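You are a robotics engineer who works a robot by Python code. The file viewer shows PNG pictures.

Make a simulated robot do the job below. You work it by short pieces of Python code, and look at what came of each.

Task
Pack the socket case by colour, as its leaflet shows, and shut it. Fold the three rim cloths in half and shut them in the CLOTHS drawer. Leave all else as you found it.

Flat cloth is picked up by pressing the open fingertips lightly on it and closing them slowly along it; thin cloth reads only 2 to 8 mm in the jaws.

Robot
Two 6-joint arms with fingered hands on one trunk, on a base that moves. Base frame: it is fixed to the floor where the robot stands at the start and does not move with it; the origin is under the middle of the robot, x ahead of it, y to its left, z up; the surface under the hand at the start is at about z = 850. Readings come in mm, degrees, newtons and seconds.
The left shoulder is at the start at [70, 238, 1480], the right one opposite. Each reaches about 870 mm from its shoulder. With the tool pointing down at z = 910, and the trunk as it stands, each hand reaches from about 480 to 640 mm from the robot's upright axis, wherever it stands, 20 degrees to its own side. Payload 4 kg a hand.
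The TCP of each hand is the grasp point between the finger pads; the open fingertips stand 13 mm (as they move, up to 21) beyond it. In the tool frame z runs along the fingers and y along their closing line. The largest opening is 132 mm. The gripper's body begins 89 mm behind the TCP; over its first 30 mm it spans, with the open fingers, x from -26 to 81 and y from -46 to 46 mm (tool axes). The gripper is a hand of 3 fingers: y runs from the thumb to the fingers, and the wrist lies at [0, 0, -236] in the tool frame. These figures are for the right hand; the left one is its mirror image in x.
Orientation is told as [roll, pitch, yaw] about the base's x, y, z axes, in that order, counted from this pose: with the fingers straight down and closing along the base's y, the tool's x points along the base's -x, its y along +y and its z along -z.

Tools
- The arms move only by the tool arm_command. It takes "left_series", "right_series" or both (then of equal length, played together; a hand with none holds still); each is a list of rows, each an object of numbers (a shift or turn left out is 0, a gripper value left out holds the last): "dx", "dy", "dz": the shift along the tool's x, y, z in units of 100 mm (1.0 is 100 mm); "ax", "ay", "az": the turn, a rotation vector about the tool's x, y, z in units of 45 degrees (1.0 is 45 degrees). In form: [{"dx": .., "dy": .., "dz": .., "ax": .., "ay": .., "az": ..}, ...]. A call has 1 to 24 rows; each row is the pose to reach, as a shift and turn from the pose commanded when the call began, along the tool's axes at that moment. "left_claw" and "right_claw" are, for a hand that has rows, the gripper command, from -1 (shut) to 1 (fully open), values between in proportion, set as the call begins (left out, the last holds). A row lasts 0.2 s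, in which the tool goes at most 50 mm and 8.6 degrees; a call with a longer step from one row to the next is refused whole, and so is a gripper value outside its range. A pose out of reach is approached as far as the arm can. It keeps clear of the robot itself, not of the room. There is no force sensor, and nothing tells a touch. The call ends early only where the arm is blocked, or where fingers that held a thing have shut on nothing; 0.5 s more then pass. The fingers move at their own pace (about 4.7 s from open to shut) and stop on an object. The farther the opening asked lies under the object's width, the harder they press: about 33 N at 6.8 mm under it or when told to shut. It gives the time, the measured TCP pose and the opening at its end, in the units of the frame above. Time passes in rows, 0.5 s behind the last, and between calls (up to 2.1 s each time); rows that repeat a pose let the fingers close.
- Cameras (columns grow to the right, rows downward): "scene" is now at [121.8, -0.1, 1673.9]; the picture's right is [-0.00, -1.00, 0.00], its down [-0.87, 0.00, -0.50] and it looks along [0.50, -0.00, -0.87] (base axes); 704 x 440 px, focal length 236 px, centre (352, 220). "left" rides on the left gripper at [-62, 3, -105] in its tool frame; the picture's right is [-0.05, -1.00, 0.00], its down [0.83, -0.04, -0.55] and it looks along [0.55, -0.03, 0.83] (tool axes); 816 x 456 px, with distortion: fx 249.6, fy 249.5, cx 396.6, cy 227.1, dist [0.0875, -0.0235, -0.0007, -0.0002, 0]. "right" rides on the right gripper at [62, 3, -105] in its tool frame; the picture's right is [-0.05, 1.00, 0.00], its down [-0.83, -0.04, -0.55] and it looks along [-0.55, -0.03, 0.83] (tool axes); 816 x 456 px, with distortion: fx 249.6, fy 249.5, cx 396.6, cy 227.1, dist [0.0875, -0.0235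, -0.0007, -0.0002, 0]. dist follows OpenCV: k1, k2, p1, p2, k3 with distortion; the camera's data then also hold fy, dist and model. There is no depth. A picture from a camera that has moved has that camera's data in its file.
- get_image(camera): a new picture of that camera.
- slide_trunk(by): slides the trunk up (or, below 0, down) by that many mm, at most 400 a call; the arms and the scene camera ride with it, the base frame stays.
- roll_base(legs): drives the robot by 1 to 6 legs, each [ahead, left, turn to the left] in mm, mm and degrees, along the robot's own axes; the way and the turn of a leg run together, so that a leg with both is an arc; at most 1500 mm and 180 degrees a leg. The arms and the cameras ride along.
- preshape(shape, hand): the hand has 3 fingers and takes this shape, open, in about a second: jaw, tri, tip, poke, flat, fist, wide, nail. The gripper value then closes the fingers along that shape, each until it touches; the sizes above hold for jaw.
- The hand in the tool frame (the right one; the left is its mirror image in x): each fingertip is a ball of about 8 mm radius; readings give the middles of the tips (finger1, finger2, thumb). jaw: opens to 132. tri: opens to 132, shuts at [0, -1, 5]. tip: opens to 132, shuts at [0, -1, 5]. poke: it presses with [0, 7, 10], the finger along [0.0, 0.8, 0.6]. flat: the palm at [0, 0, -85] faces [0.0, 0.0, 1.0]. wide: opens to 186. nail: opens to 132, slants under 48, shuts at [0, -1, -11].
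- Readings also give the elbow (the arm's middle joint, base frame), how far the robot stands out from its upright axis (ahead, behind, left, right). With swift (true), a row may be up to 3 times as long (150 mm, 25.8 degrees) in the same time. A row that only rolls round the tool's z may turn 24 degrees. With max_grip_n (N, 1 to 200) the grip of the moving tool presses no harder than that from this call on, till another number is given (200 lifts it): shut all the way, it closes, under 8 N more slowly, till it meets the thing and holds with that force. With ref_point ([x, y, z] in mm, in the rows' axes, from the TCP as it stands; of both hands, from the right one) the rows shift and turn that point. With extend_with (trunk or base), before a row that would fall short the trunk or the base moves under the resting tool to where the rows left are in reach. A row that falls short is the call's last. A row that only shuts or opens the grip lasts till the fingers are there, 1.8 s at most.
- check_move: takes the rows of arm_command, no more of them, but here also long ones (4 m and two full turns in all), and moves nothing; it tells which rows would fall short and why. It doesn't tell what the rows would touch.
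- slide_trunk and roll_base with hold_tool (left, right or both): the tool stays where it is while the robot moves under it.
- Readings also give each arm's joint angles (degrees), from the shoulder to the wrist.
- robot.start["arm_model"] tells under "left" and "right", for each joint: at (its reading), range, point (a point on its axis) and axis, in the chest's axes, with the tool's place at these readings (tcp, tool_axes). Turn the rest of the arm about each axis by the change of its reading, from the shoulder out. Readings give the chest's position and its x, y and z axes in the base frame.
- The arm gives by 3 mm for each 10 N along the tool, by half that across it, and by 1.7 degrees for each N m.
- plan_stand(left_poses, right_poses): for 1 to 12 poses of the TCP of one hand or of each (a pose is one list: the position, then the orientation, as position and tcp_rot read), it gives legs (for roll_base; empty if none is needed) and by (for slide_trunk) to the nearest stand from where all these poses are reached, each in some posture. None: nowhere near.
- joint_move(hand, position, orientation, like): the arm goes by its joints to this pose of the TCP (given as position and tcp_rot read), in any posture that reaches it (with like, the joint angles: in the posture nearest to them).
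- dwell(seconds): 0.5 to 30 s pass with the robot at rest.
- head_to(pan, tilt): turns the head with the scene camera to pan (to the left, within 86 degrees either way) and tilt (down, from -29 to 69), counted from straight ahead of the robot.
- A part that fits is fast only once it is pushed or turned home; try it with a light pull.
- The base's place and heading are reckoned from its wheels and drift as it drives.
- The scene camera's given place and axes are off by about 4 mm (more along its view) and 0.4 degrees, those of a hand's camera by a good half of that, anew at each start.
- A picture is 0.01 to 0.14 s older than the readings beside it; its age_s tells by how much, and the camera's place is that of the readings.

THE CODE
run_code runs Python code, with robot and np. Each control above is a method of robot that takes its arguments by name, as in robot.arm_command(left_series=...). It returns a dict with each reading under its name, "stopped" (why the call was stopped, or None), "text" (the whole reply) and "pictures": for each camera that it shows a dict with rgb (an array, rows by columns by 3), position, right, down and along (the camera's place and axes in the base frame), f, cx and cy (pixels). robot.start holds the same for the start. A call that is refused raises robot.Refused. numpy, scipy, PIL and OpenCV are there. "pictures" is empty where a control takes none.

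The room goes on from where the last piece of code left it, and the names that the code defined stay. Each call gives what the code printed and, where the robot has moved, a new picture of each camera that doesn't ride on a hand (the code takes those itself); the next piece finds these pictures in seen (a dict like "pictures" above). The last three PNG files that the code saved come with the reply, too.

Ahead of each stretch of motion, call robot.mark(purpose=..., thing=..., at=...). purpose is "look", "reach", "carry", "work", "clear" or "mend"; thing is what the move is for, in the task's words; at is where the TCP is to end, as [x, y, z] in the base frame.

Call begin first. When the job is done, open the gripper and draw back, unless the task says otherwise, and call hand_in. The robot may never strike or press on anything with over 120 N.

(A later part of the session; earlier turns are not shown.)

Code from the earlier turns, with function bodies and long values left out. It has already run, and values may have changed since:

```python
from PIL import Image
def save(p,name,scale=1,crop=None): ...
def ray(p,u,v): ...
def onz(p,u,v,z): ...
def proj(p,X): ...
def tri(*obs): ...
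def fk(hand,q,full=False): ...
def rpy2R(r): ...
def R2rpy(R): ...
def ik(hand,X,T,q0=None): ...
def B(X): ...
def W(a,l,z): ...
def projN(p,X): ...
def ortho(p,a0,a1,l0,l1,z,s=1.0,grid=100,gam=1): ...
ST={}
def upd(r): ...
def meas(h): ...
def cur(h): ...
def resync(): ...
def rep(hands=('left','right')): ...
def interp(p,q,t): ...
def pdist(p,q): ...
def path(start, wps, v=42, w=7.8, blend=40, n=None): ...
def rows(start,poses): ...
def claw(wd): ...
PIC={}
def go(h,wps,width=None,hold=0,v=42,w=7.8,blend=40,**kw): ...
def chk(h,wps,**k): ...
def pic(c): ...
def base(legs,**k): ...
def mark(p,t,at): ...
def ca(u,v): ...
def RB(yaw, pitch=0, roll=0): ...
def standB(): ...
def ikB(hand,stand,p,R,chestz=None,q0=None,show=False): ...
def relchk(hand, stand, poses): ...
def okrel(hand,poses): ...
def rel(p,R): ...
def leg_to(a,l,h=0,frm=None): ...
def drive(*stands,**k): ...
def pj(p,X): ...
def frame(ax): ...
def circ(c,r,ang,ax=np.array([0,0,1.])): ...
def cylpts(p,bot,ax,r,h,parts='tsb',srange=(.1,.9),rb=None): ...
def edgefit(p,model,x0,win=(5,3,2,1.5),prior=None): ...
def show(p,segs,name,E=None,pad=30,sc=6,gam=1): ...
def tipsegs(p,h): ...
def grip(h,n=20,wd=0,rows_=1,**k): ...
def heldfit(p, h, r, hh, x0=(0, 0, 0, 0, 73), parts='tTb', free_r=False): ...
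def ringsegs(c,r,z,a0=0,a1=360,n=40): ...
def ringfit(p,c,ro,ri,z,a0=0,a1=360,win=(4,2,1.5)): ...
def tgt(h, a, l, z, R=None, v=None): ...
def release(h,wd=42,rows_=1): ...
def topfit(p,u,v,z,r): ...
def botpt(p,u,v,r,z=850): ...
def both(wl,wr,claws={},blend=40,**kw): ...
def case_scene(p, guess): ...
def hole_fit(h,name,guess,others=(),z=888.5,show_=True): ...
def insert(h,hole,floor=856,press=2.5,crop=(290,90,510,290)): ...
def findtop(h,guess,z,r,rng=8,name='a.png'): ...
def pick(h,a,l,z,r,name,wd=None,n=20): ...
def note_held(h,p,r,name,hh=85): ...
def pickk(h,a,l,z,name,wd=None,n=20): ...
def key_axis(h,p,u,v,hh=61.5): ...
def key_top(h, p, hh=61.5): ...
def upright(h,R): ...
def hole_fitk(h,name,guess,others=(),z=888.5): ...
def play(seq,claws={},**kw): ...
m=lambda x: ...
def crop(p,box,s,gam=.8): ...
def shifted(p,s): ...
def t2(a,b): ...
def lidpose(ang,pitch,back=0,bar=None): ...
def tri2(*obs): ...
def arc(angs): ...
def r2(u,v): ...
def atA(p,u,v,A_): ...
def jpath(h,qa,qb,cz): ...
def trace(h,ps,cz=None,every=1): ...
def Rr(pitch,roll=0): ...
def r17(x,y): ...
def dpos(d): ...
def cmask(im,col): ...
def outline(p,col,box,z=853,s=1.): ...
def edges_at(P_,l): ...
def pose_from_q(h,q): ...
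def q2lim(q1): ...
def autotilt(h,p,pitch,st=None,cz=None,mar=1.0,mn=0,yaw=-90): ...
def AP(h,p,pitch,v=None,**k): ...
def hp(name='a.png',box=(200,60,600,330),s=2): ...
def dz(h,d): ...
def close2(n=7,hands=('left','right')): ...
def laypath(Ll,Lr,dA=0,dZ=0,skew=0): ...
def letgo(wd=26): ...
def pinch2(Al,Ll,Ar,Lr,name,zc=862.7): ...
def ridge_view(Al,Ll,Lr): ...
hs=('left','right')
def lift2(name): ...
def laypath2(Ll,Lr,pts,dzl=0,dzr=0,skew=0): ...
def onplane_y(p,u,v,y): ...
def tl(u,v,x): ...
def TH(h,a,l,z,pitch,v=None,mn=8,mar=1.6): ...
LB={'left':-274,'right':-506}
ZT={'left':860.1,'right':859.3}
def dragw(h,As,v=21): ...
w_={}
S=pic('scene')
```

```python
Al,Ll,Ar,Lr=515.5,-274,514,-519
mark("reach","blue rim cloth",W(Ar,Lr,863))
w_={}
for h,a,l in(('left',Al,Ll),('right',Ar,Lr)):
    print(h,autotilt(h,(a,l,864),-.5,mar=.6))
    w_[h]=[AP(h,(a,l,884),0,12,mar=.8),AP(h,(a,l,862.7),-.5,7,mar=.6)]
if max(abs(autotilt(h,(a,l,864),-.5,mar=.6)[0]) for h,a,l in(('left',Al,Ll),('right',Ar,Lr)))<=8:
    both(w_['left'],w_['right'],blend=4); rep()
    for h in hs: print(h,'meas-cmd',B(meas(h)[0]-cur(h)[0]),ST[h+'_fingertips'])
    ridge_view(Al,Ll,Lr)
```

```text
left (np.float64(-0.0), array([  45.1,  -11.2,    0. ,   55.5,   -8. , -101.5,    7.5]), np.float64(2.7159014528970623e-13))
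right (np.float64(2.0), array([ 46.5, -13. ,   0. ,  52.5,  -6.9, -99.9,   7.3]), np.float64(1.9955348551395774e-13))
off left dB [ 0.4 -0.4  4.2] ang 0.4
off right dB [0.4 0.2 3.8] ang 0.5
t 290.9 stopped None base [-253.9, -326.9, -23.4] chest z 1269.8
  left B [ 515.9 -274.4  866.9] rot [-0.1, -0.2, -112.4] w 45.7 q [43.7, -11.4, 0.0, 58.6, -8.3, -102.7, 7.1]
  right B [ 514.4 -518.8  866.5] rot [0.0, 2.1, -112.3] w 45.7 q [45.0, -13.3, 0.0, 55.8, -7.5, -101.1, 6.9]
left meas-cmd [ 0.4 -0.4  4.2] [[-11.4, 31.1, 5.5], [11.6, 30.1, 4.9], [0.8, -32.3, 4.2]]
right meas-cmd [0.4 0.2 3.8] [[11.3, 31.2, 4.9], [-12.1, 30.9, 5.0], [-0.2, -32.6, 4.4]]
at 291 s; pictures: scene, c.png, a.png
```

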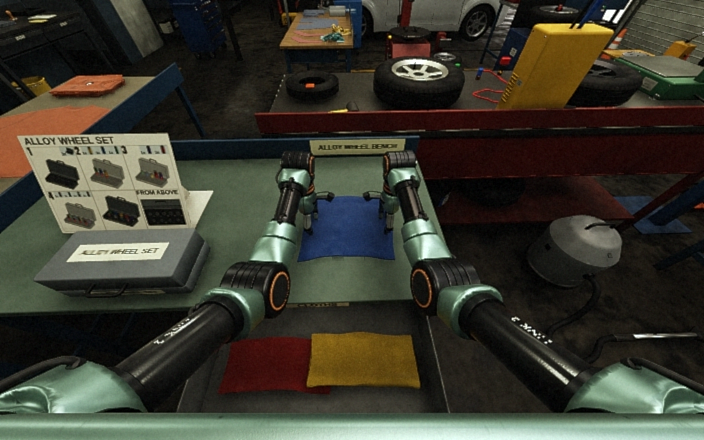

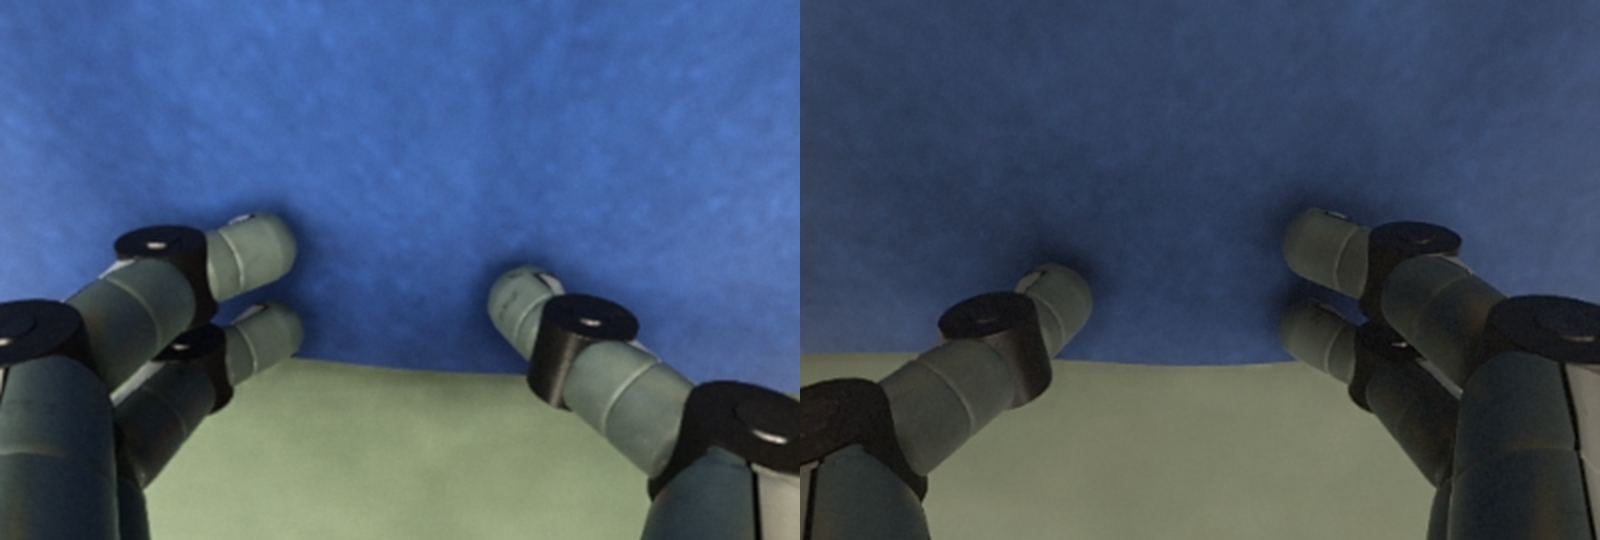

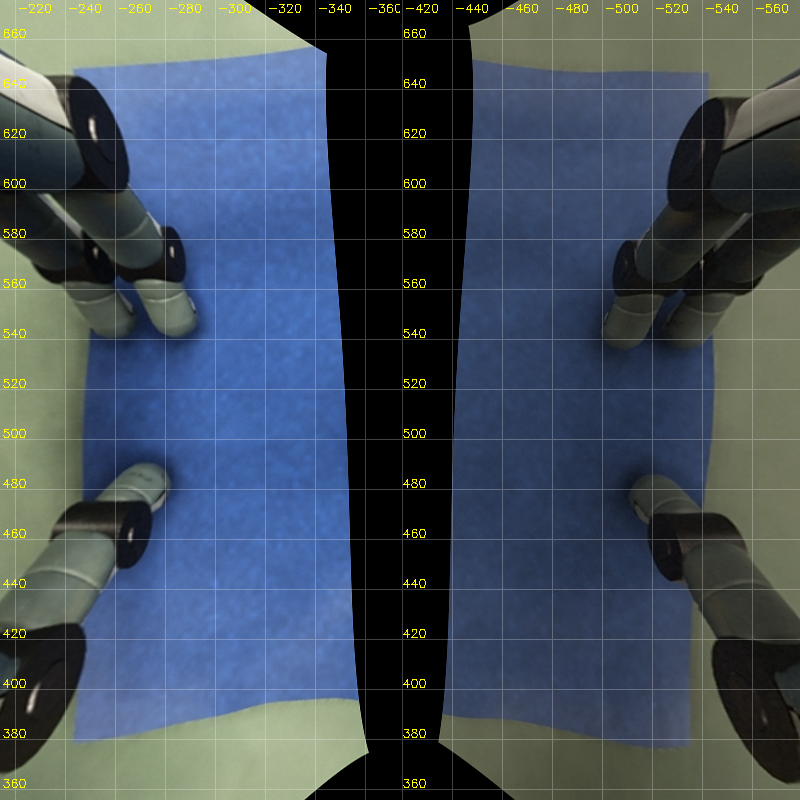

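```python
mark("work","blue rim cloth",W(Ar,Lr,866))
play({h:[cur(h)]*19 for h in hs},{h:-1 for h in hs},max_grip_n=7); rep(); print(ST['left_fingertips'],ST['right_fingertips'])
ridge_view(Al,Ll,Lr)
```

```text
off left dB [ 2.9 -0.2  3. ] ang 0.6
off right dB [2.6 0.2 3.3] ang 0.7
t 296.7 stopped None base [-253.8, -326.9, -23.4] chest z 1269.6
  left B [ 518.4 -274.2  865.7] rot [0.1, -0.1, -112.3] w 14.0 q [43.6, -11.5, 0.0, 58.8, -8.4, -102.5, 7.2]
  right B [ 516.6 -518.8  866. ] rot [0.2, 2.1, -112.3] w 14.0 q [44.8, -13.3, 0.0, 56.3, -7.6, -101.0, 6.8]
[[-12.7, 17.9, 3.8], [11.8, 19.5, 3.6], [-0.1, -4.5, 1.9]] [[12.1, 13.3, 5.1], [-12.1, 25.1, 4.1], [0.0, -7.2, 2.1]]
at 297 s; pictures: scene, c.png, a.png
```

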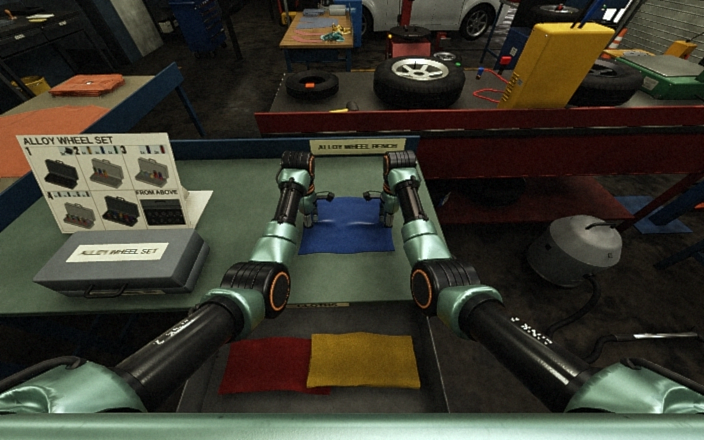

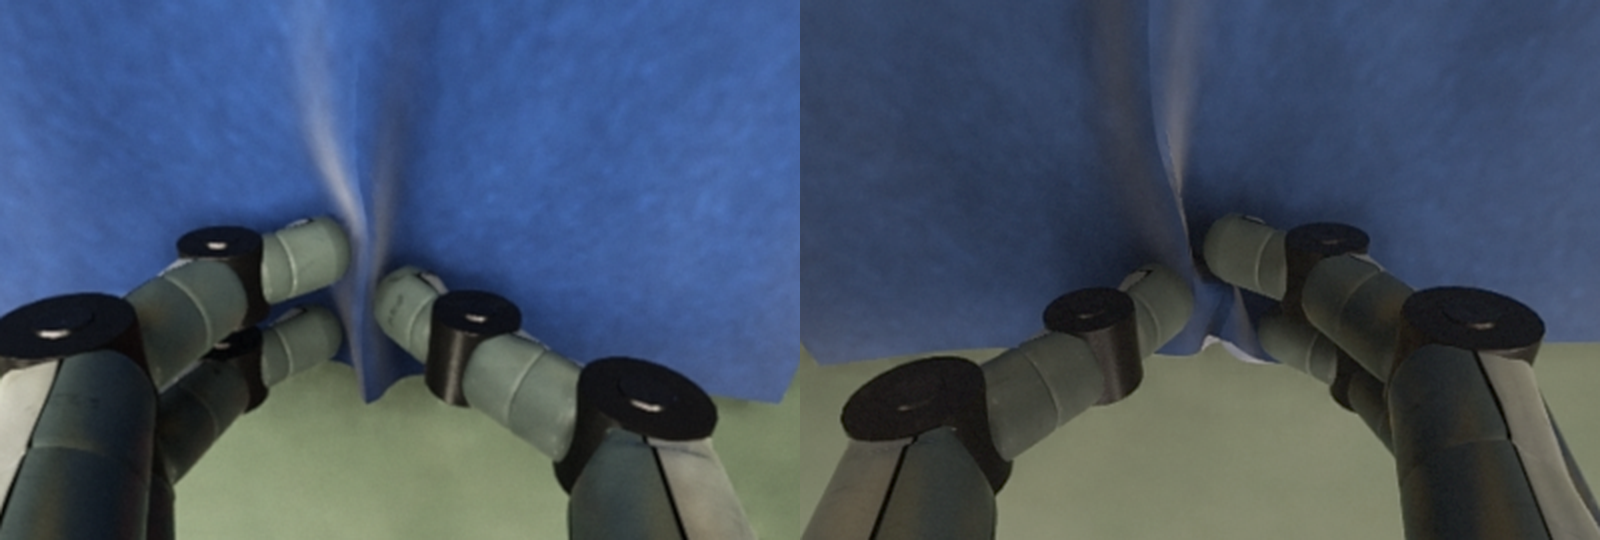

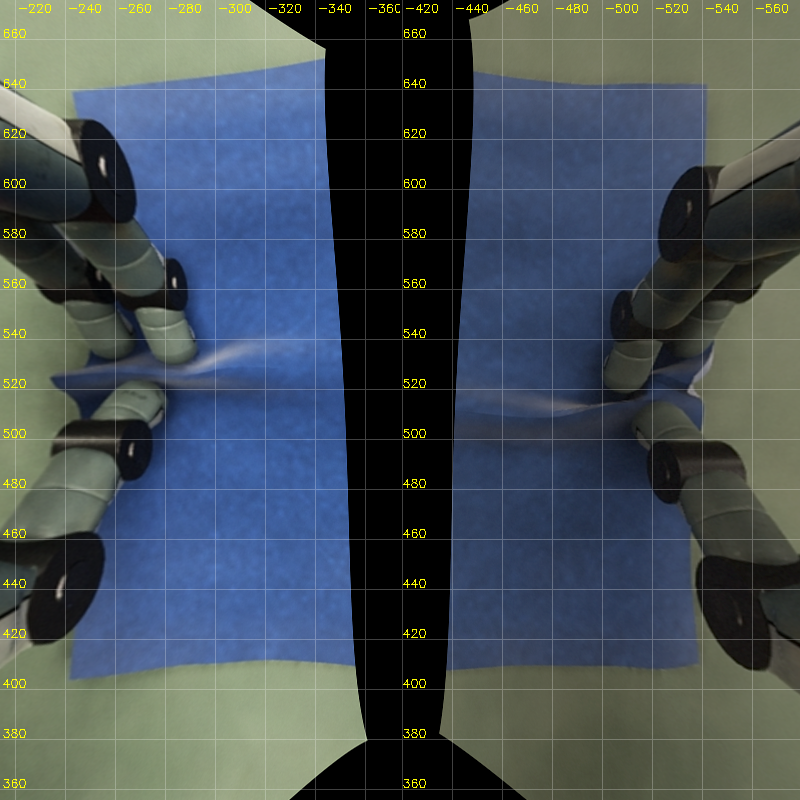

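```python
Image.fromarray(np.hstack([crop(pic('left'),(310,60,470,290),5,.8),crop(pic('right'),(320,60,480,290),5,.55)])).save('c.png')
S=pic('scene'); Image.fromarray(crop(S,(285,180,410,270),10,.6)).save('b.png')
Image.fromarray(ortho(S,360,700,-600,-200,855,2.5,20,.6)).save('a.png')
```

```text
at 297 s; pictures: c.png, b.png, a.png
```

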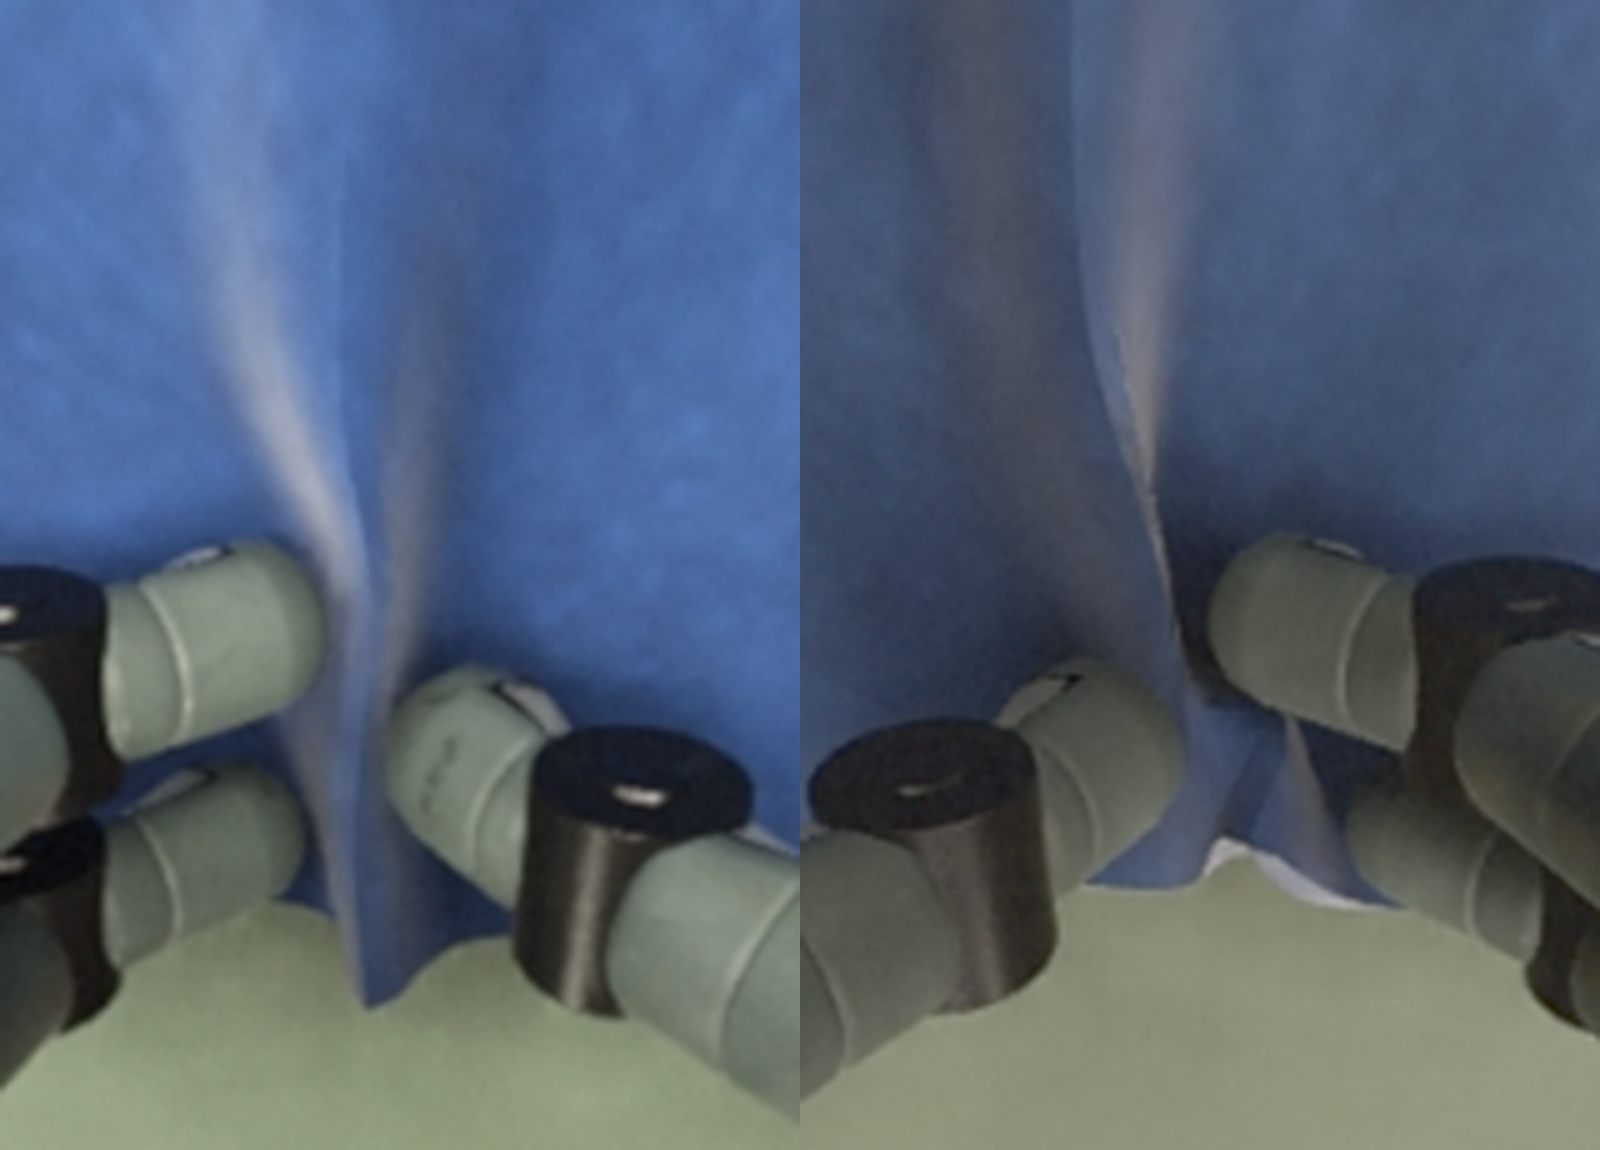

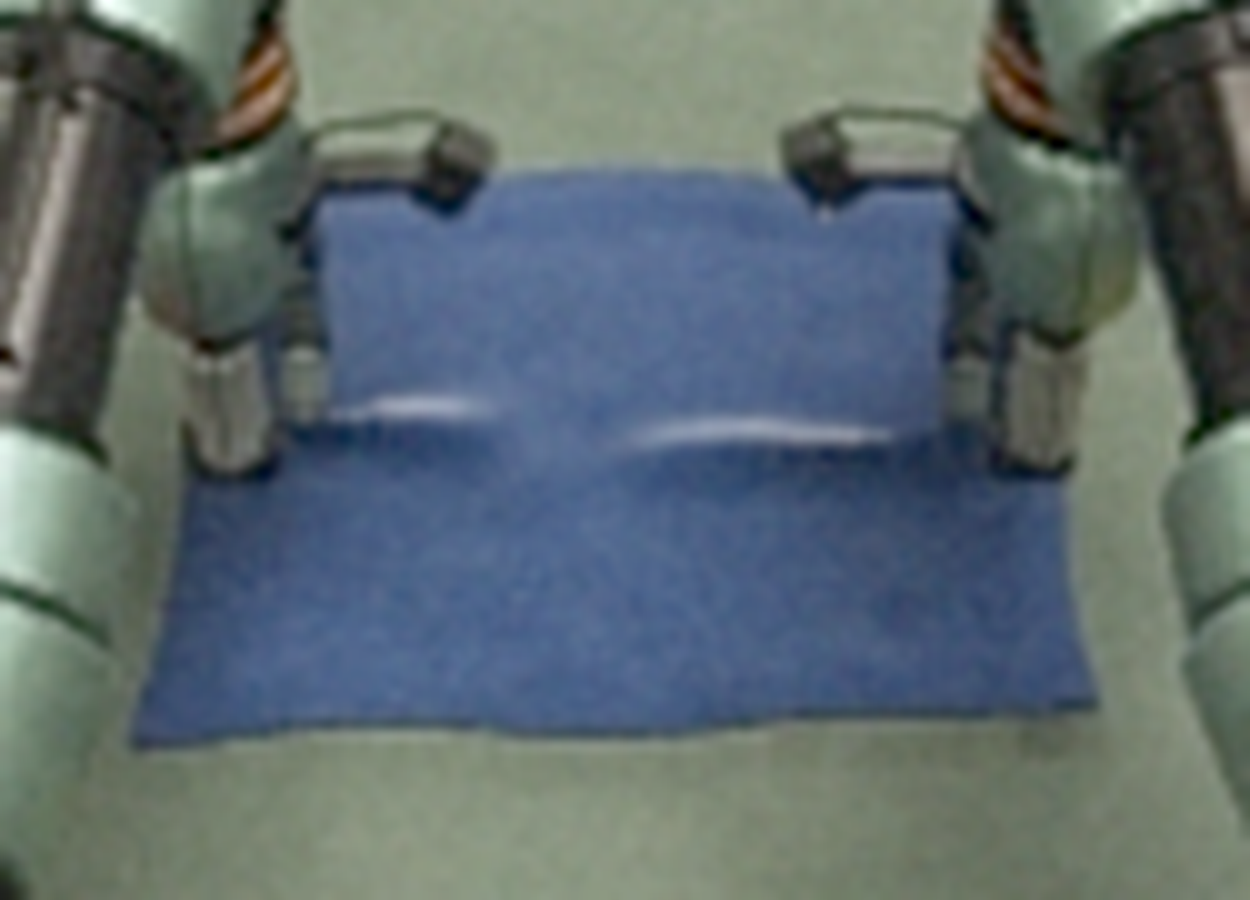

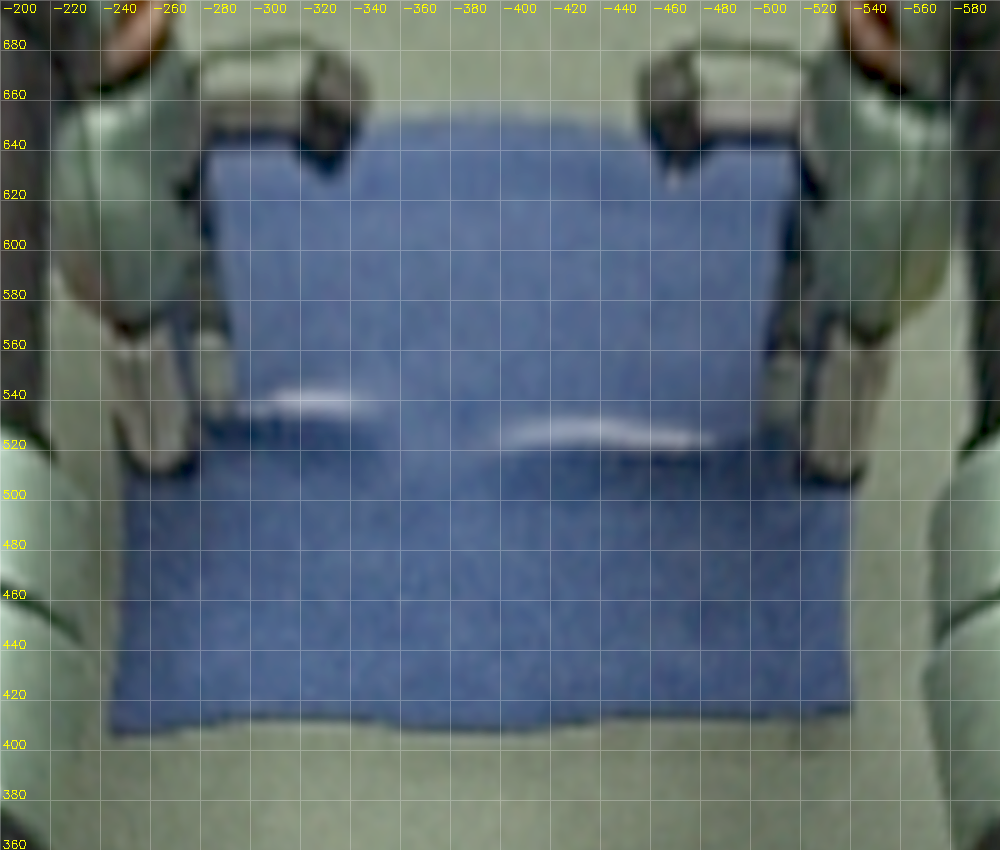

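```python
play({h:[(cur(h)[0]+W(0,0,.4*k),cur(h)[1]) for k in (1,2,3,4,5)] for h in hs},{h:-1 for h in hs},max_grip_n=25); rep(); print(ST['left_fingertips'],ST['right_fingertips'])
ridge_view(Al,Ll,Lr)
Image.fromarray(np.hstack([crop(PIC['left'],(310,100,470,290),5,.8),crop(PIC['right'],(320,100,480,290),5,.55)])).save('c.png')
for h,l in(('left',Ll),('right',Lr)):
    for a,z,pt in[(517,900,0),(520,960,4),(525,1012,10),(530,1012,14),(535,1012,12)]:
        t,q,e=autotilt(h,(a,l,z),pt,mar=1.4); print(h,(a,z,pt),t,q,round(e,1))
```

```text
t 297.9 stopped None base [-253.9, -326.9, -23.4] chest z 1269.5
  left B [ 516.7 -274.4  865.2] rot [-0.3, -0.1, -112.3] w 9.4 q [43.7, -11.5, 0.0, 58.6, -8.3, -102.8, 7.2]
  right B [ 515.1 -518.7  865.9] rot [-0.2, 2.1, -112.3] w 10.1 q [44.8, -13.3, 0.0, 56.2, -7.5, -101.4, 6.9]
[[-12.4, 13.2, 3.2], [11.7, 14.7, 2.8], [-0.6, -1.3, 0.1]] [[11.7, 12.0, 4.5], [-12.3, 17.1, 3.1], [0.5, -4.4, 1.1]]
left (517, 900, 0) -0.0 [  46.2  -11.6    0.    60.    -8.4 -106.6    7.1] 0.0
left (520, 960, 4) -1.0 [  47.   -12.3    0.    69.7   -8.8 -113.     6. ] 0.0
left (525, 1012, 10) -4.0 [  47.7  -12.     0.    77.8   -6.4 -115.     5.6] 5.0
left (530, 1012, 14) -5.0 [  45.4  -12.     0.    82.1   -6.  -113.3    4.8] 0.0
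left (535, 1012, 12) -3.0 [  47.9  -12.5    0.    77.6   -8.  -113.6    5.1] 0.0
right (517, 900, 0) 5.0 [  47.5  -12.1    0.    57.4   -3.3 -104.8    7.1] 0.0
right (520, 960, 4) 7.0 [  47.9  -12.3    0.    67.7   -1.9 -111.3    6.8] 0.0
right (525, 1012, 10) 9.0 [  48.4  -12.4    0.    76.4   -0.6 -114.4    6.4] 0.0
right (530, 1012, 14) 11.0 [  46.1  -11.8    0.    80.     1.3 -111.7    5.8] 0.0
right (535, 1012, 12) 9.0 [  48.6  -12.3    0.    75.7   -0.7 -111.9    6.1] 0.0
at 298 s; pictures: scene, a.png, c.png
```

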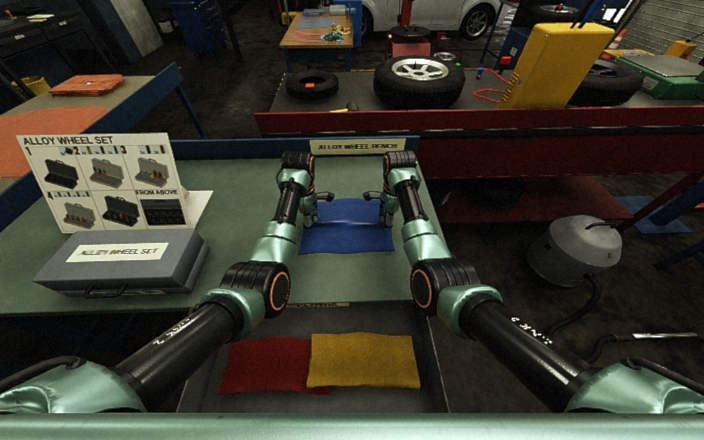

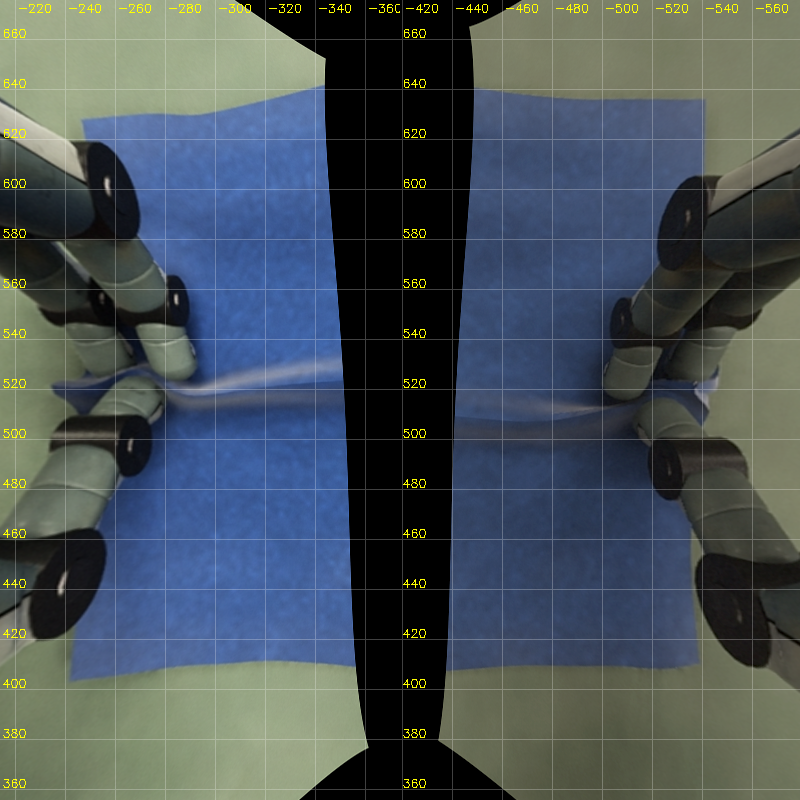

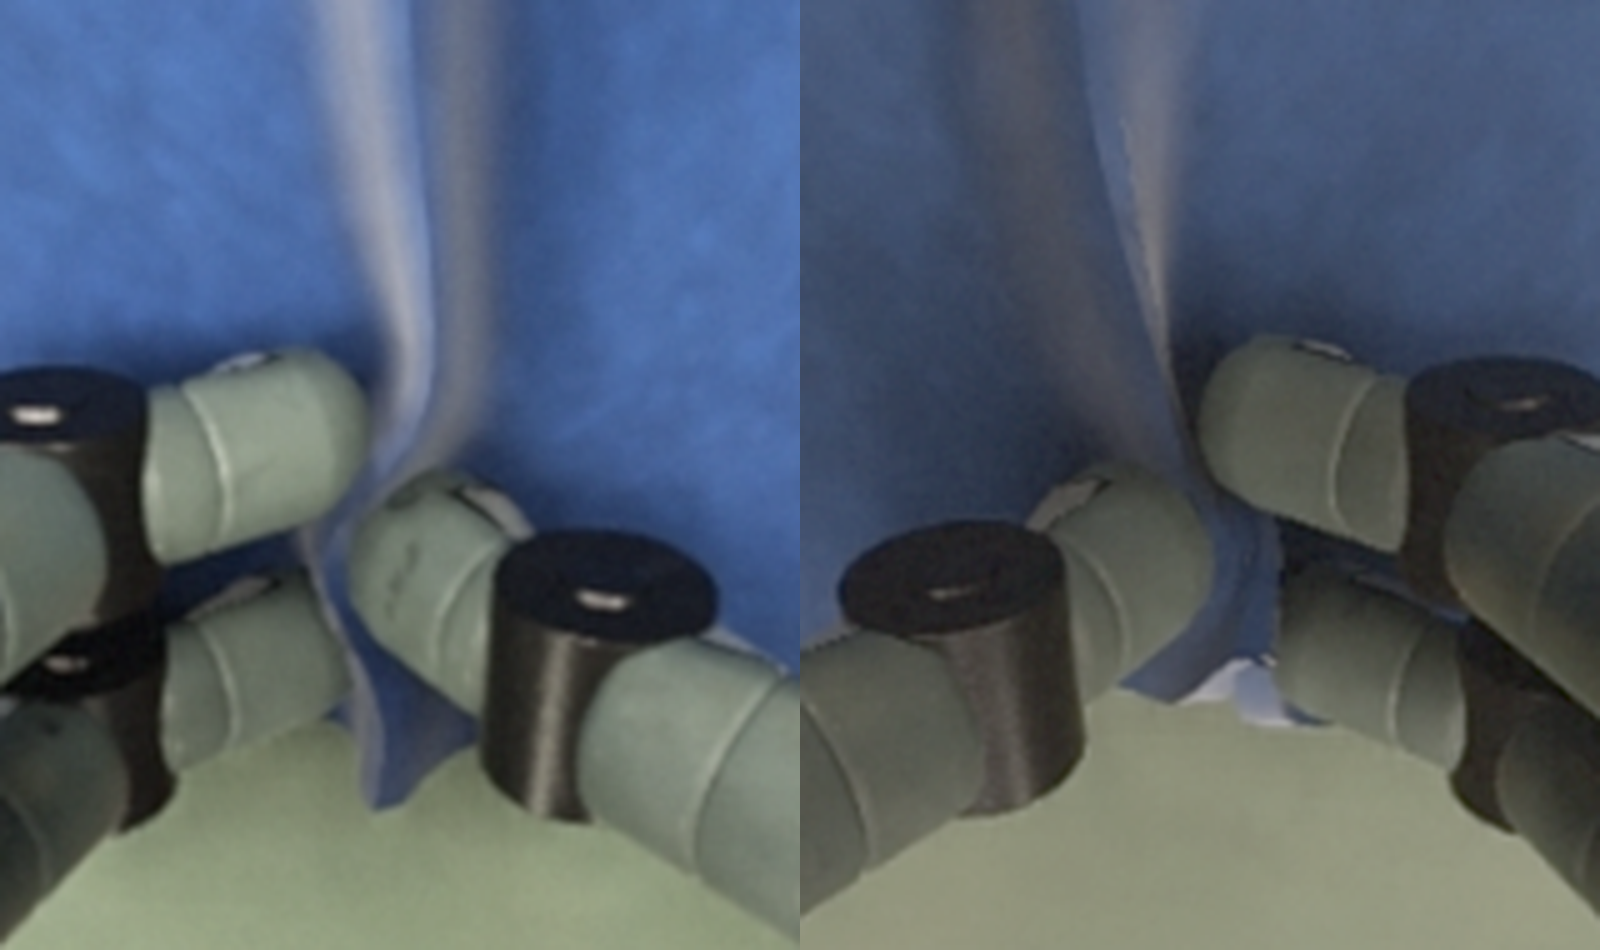

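```python
w_={}
for h,l,a0 in(('left',Ll,516.5),('right',Lr,515)):
    w_[h]=[AP(h,(a0+1,l,900),1,12,mar=1.4),AP(h,(a0+3,l,960),8,25,mar=1.4),AP(h,(a0+5,l,1012),17,25,mar=1.4)]
    chk(h,w_[h],blend=10)
mark("work","blue rim cloth",w_['right'][-1][0])
both(w_['left'],w_['right'],blend=10); rep(); hp('c.png',(0,0,816,456),1)
S=pic('scene'); Image.fromarray(crop(S,(260,120,440,270),7,.6)).save('b.png')
Image.fromarray(np.hstack([crop(PIC['left'],(280,0,520,300),3.3,.8),crop(PIC['right'],(280,0,520,300),3.3,.55)])).save('a.png')
```

```text
every row is in reach
left fingertips at the last pose, as now bent (base frame): [[386.0, -469.0, 1014.0], [396.0, -447.0, 1011.0], [377.0, -452.0, 1011.0]]
every row is in reach
right fingertips at the last pose, as now bent (base frame): [[300.0, -671.0, 1014.0], [296.0, -695.0, 1012.0], [280.0, -677.0, 1010.0]]
t 300.3 stopped None base [-253.9, -326.9, -23.4] chest z 1269.5
  left B [ 521.8 -273.8 1011.5] rot [17.2, -7.5, -114.8] w 7.9 q [40.8, -11.7, 0.0, 90.4, -3.5, -113.6, 4.1]
  right B [ 519.9 -519.  1012.2] rot [17.3, 12.4, -108.7] w 7.2 q [41.3, -12.0, 0.0, 88.7, 2.5, -112.4, 5.0]
at 302 s; pictures: scene, c.png, b.png, a.png
```

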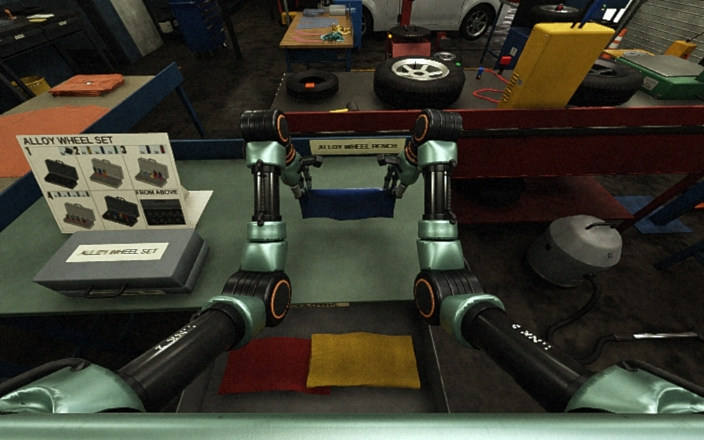

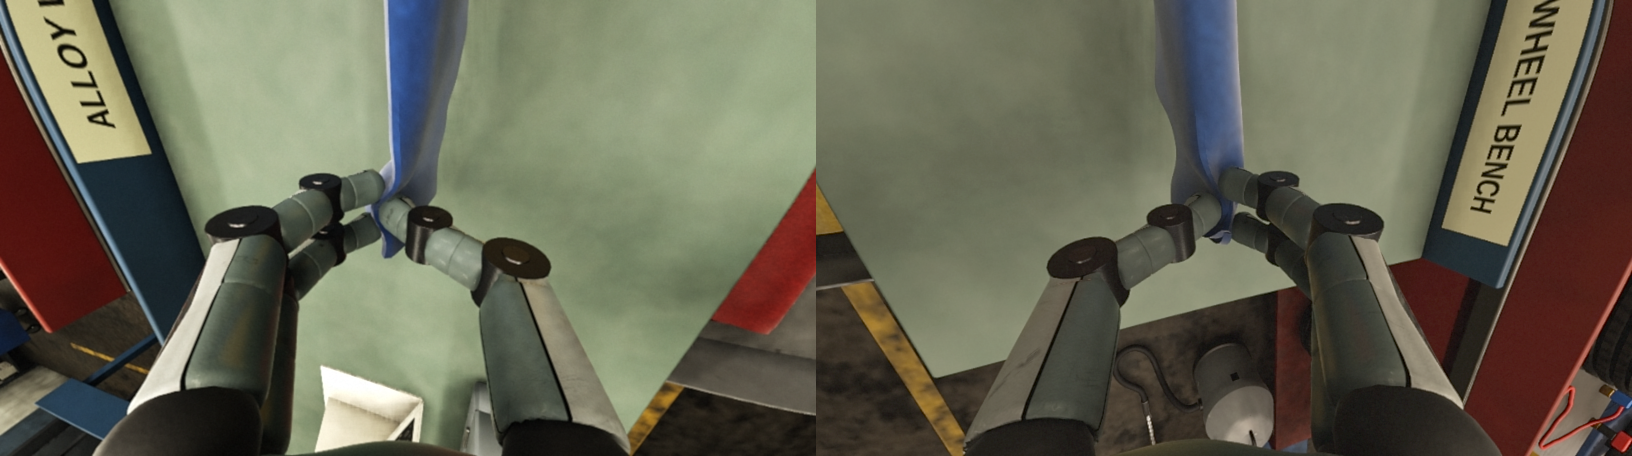

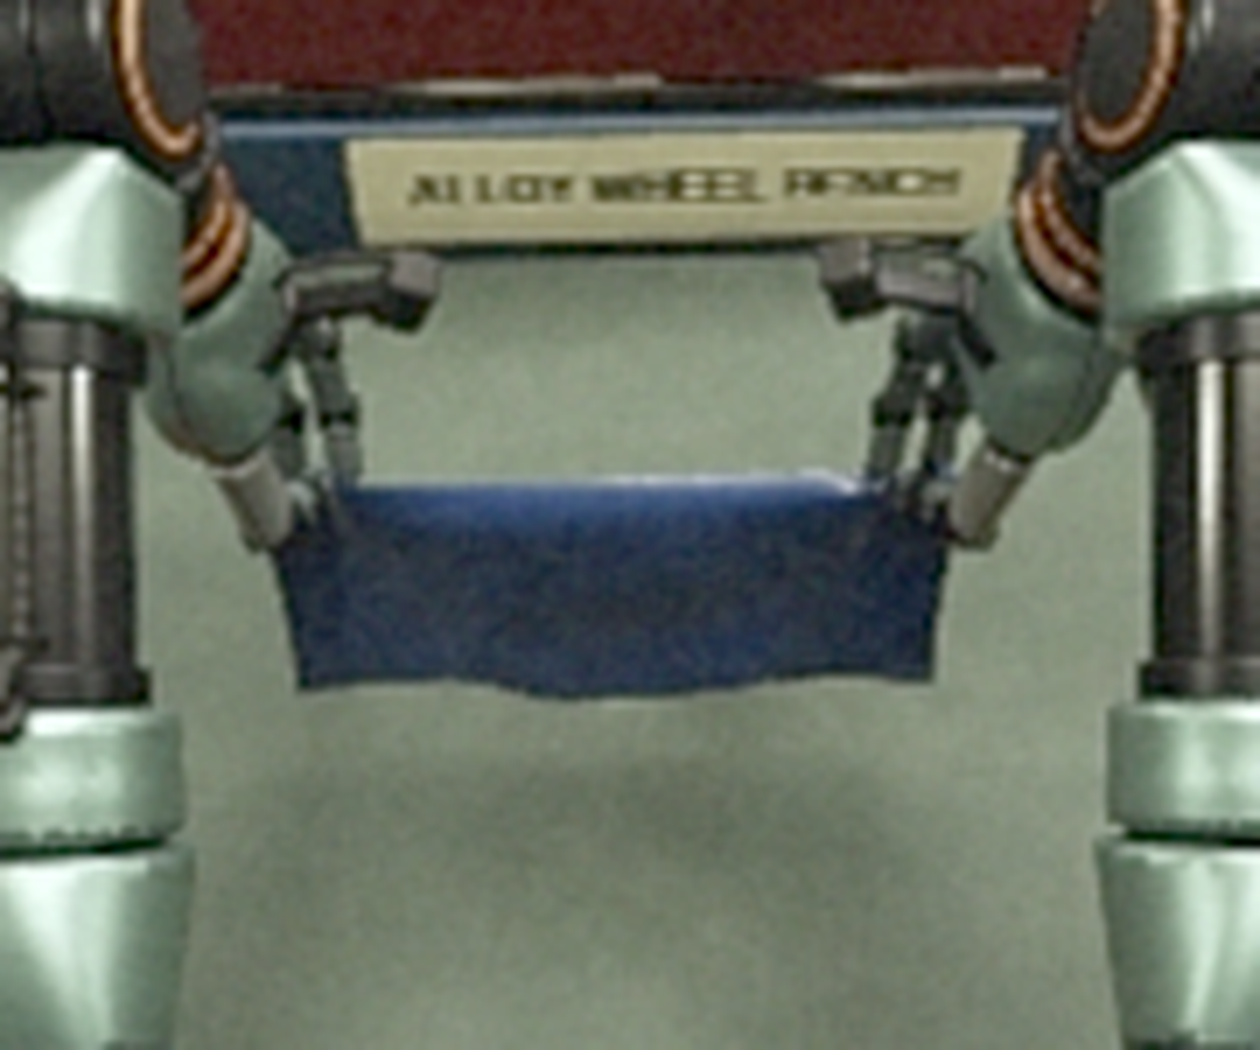

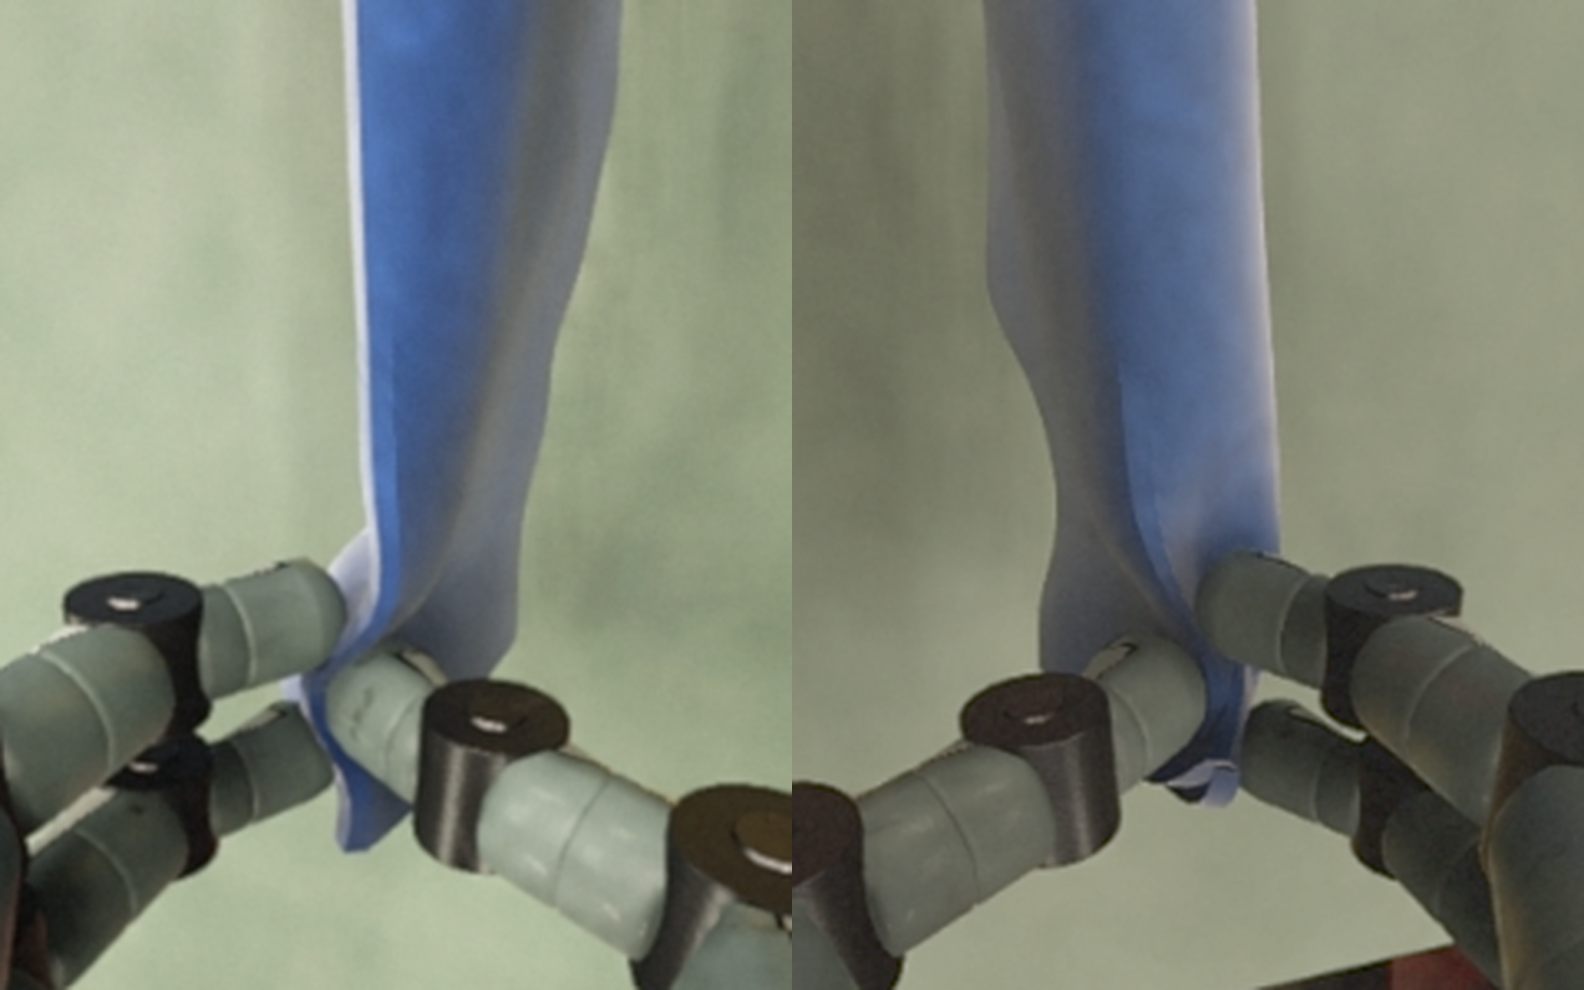

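```python
ptsB=[(222,935,17,35),(238,880,18,30),(227,838,20,18),(176,796,26,18),(142,767,33,16),(119,751,37,12),(108,746,38,8)]
for sa in (-430,-460,-490):
    st=(sa,-325,-1); print('stand',sa)
    for h,l in(('left',-325+122.5),('right',-325-122.5)):
        o=[]
        for a,z,pt,v in ptsB:
            t,q,e=autotilt(h,(a,l,z),pt,st=st,mar=1.4); o.append((int(t),int(q[3]),round(float(e),1)))
        print(' ',h,o)
        ikB(h,st,(108,l,746),RB(-90,38,t),q0=q,show=True)
    # push
    for a,pt in[(-95,50),(80,55),(245,60)]:
        t,q,e=autotilt('right',(a,-480,790),pt,st=st,mar=1.4); print('  push',a,pt,t,end=' '); ikB('right',st,(a,-480,790),RB(-90,pt,t),q0=q,show=True)
```

```text
stand -430
  left [(-7, 78, 0.0), (-5, 69, 0.0), (-7, 70, 0.0), (-13, 84, 0.0), (-14, 90, 0.0), (-15, 93, 0.0), (-15, 94, 0.0)]
left [ 108.  -202.5  746. ] q [ -3.7  -8.3   0.   94.5  10.1 -54.1 -10.7] err 0.0 elbow [-348.4 -135.1  951.5] wrist [ -32.6 -141.4  925.9]
  right [(11, 76, 0.0), (9, 67, 0.0), (11, 68, 0.0), (17, 81, 0.0), (18, 88, 0.0), (18, 90, 0.0), (18, 92, 0.0)]
right [ 108.  -447.5  746. ] q [ -2.1  -8.4   0.   92.2  14.9 -54.8 -15. ] err 0.0 elbow [-346.  -517.6  951.9] wrist [ -30.5 -520.5  923.1]
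  push -95 50 18.0 right [ -95. -480.  790.] q [-45.3  -4.3   0.  124.4  34.1 -35.7 -34. ] err 0.0 elbow [-570.8 -536.2 1023.7] wrist [-267.3 -553.   934.5]
  push 80 55 13.0 right [  80. -480.  790.] q [-16.   -7.6   0.  105.3  18.7 -37.5 -22.9] err 0.0 elbow [-423.4 -520.4  956.3] wrist [-108.7 -533.2  922.1]
  push 245 60 7.0 right [ 245. -480.  790.] q [ 12.   -8.1   0.   72.6   5.7 -25.3 -11.7] err 0.0 elbow [-269.4 -520.6  965.7] wrist [  41.8 -508.8  907.3]
stand -460
  left [(-2, 67, 0.0), (0, 57, 0.0), (-2, 59, 0.0), (-11, 76, 0.0), (-13, 84, 0.0), (-13, 87, 0.0), (-14, 88, 0.0)]
left [ 108.  -202.5  746. ] q [  1.6  -8.2   0.   88.8   8.5 -53.4  -9.1] err 0.0 elbow [-348.8 -134.7  953.7] wrist [ -33.3 -145.4  926.7]
  right [(7, 65, 0.0), (4, 54, 0.0), (6, 56, 0.0), (14, 73, 0.0), (16, 81, 0.0), (17, 84, 0.0), (17, 86, 0.0)]
right [ 108.  -447.5  746. ] q [  3.3  -8.3   0.   86.5  13.3 -53.9 -13.5] err 0.0 elbow [-346.6 -518.2  955. ] wrist [ -31.2 -516.6  924.1]
  push -95 50 17.0 right [ -95. -480.  790.] q [-39.9  -5.5   0.  122.5  29.3 -38.3 -30.2] err 0.0 elbow [-576.5 -529.8 1006. ] wrist [-268.2 -549.1  935.3]
  push 80 55 11.0 right [  80. -480.  790.] q [-11.   -8.7   0.  101.   13.6 -37.3 -19.5] err 0.0 elbow [-425.4 -514.9  953.2] wrist [-110.1 -525.1  923.1]
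  push 245 60 5.0 right [ 245. -480.  790.] q [ 18.1  -8.4   0.   64.2  -1.1 -22.6  -5.1] err 0.0 elbow [-267.4 -519.2  977.9] wrist [  41.  -500.6  907.7]
stand -490
  left [(0, 55, 0.0), (0, 41, 0.0), (0, 44, 0.0), (-7, 67, 0.0), (-11, 76, 0.0), (-12, 80, 0.0), (-12, 82, 0.0)]
left [ 108.  -202.5  746. ] q [  7.   -8.6   0.   82.7   5.1 -52.2  -6.8] err 0.0 elbow [-349.3 -137.5  959. ] wrist [ -34.4 -153.4  928.2]
  right [(1, 51, 0.0), (0, 35, 0.0), (0, 38, 0.0), (11, 64, 0.0), (15, 73, 0.0), (16, 78, 0.0), (16, 80, 0.0)]
right [ 108.  -447.5  746. ] q [  8.7  -8.2   0.   80.   11.8 -52.5 -12.2] err 0.0 elbow [-346.7 -519.2  961. ] wrist [ -31.9 -512.6  925. ]
  push -95 50 17.0 right [ -95. -480.  790.] q [-34.3  -5.3   0.  120.   26.9 -40.7 -27.2] err 0.0 elbow [-579.9 -531.4  989.4] wrist [-268.2 -549.1  935.3]
  push 80 55 10.0 right [  80. -480.  790.] q [ -5.7  -8.8   0.   96.   10.7 -37.  -16.9] err 0.0 elbow [-426.3 -515.   951.7] wrist [-110.7 -521.   923.5]
  push 245 60 2.0 right [ 245. -480.  790.] q [ 25.2  -9.1   0.   53.7 -14.  -19.3   7.5] err 0.0 elbow [-262.7 -516.2  996.2] wrist [  40.4 -488.2  908.1]
at 302 s; pictures: none, as the robot has not moved
```

```python
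mark("carry","blue rim cloth",W(108,-447,746))
r=drive((-452,-325,-1)); resync(); rep()
S=pic('scene'); save(S,'b.png',2)
hp('c.png',(0,0,816,456),1)
Image.fromarray(np.hstack([ortho(S,-120,360,-680,40,712,1.1,50,.6),ortho(S,-120,360,-680,40,850,1.1,50,.6)])).save('a.png')
```

```text
stand [-439.7 -324.3   -1.2] None
t 304.5 stopped None base [-530.1, -132.3, -23.6] chest z 1269.5
  left B [ 186.2 -203.  1011.5] rot [17.1, -7.5, -114.9] w 7.9 q [40.8, -11.7, 0.0, 90.4, -3.5, -113.7, 4.1]
  right B [ 184.1 -447.8 1011.7] rot [17.3, 12.4, -108.8] w 7.2 q [41.4, -12.0, 0.0, 88.6, 2.5, -112.4, 5.0]
at 306 s; pictures: scene, b.png, c.png, a.png
```

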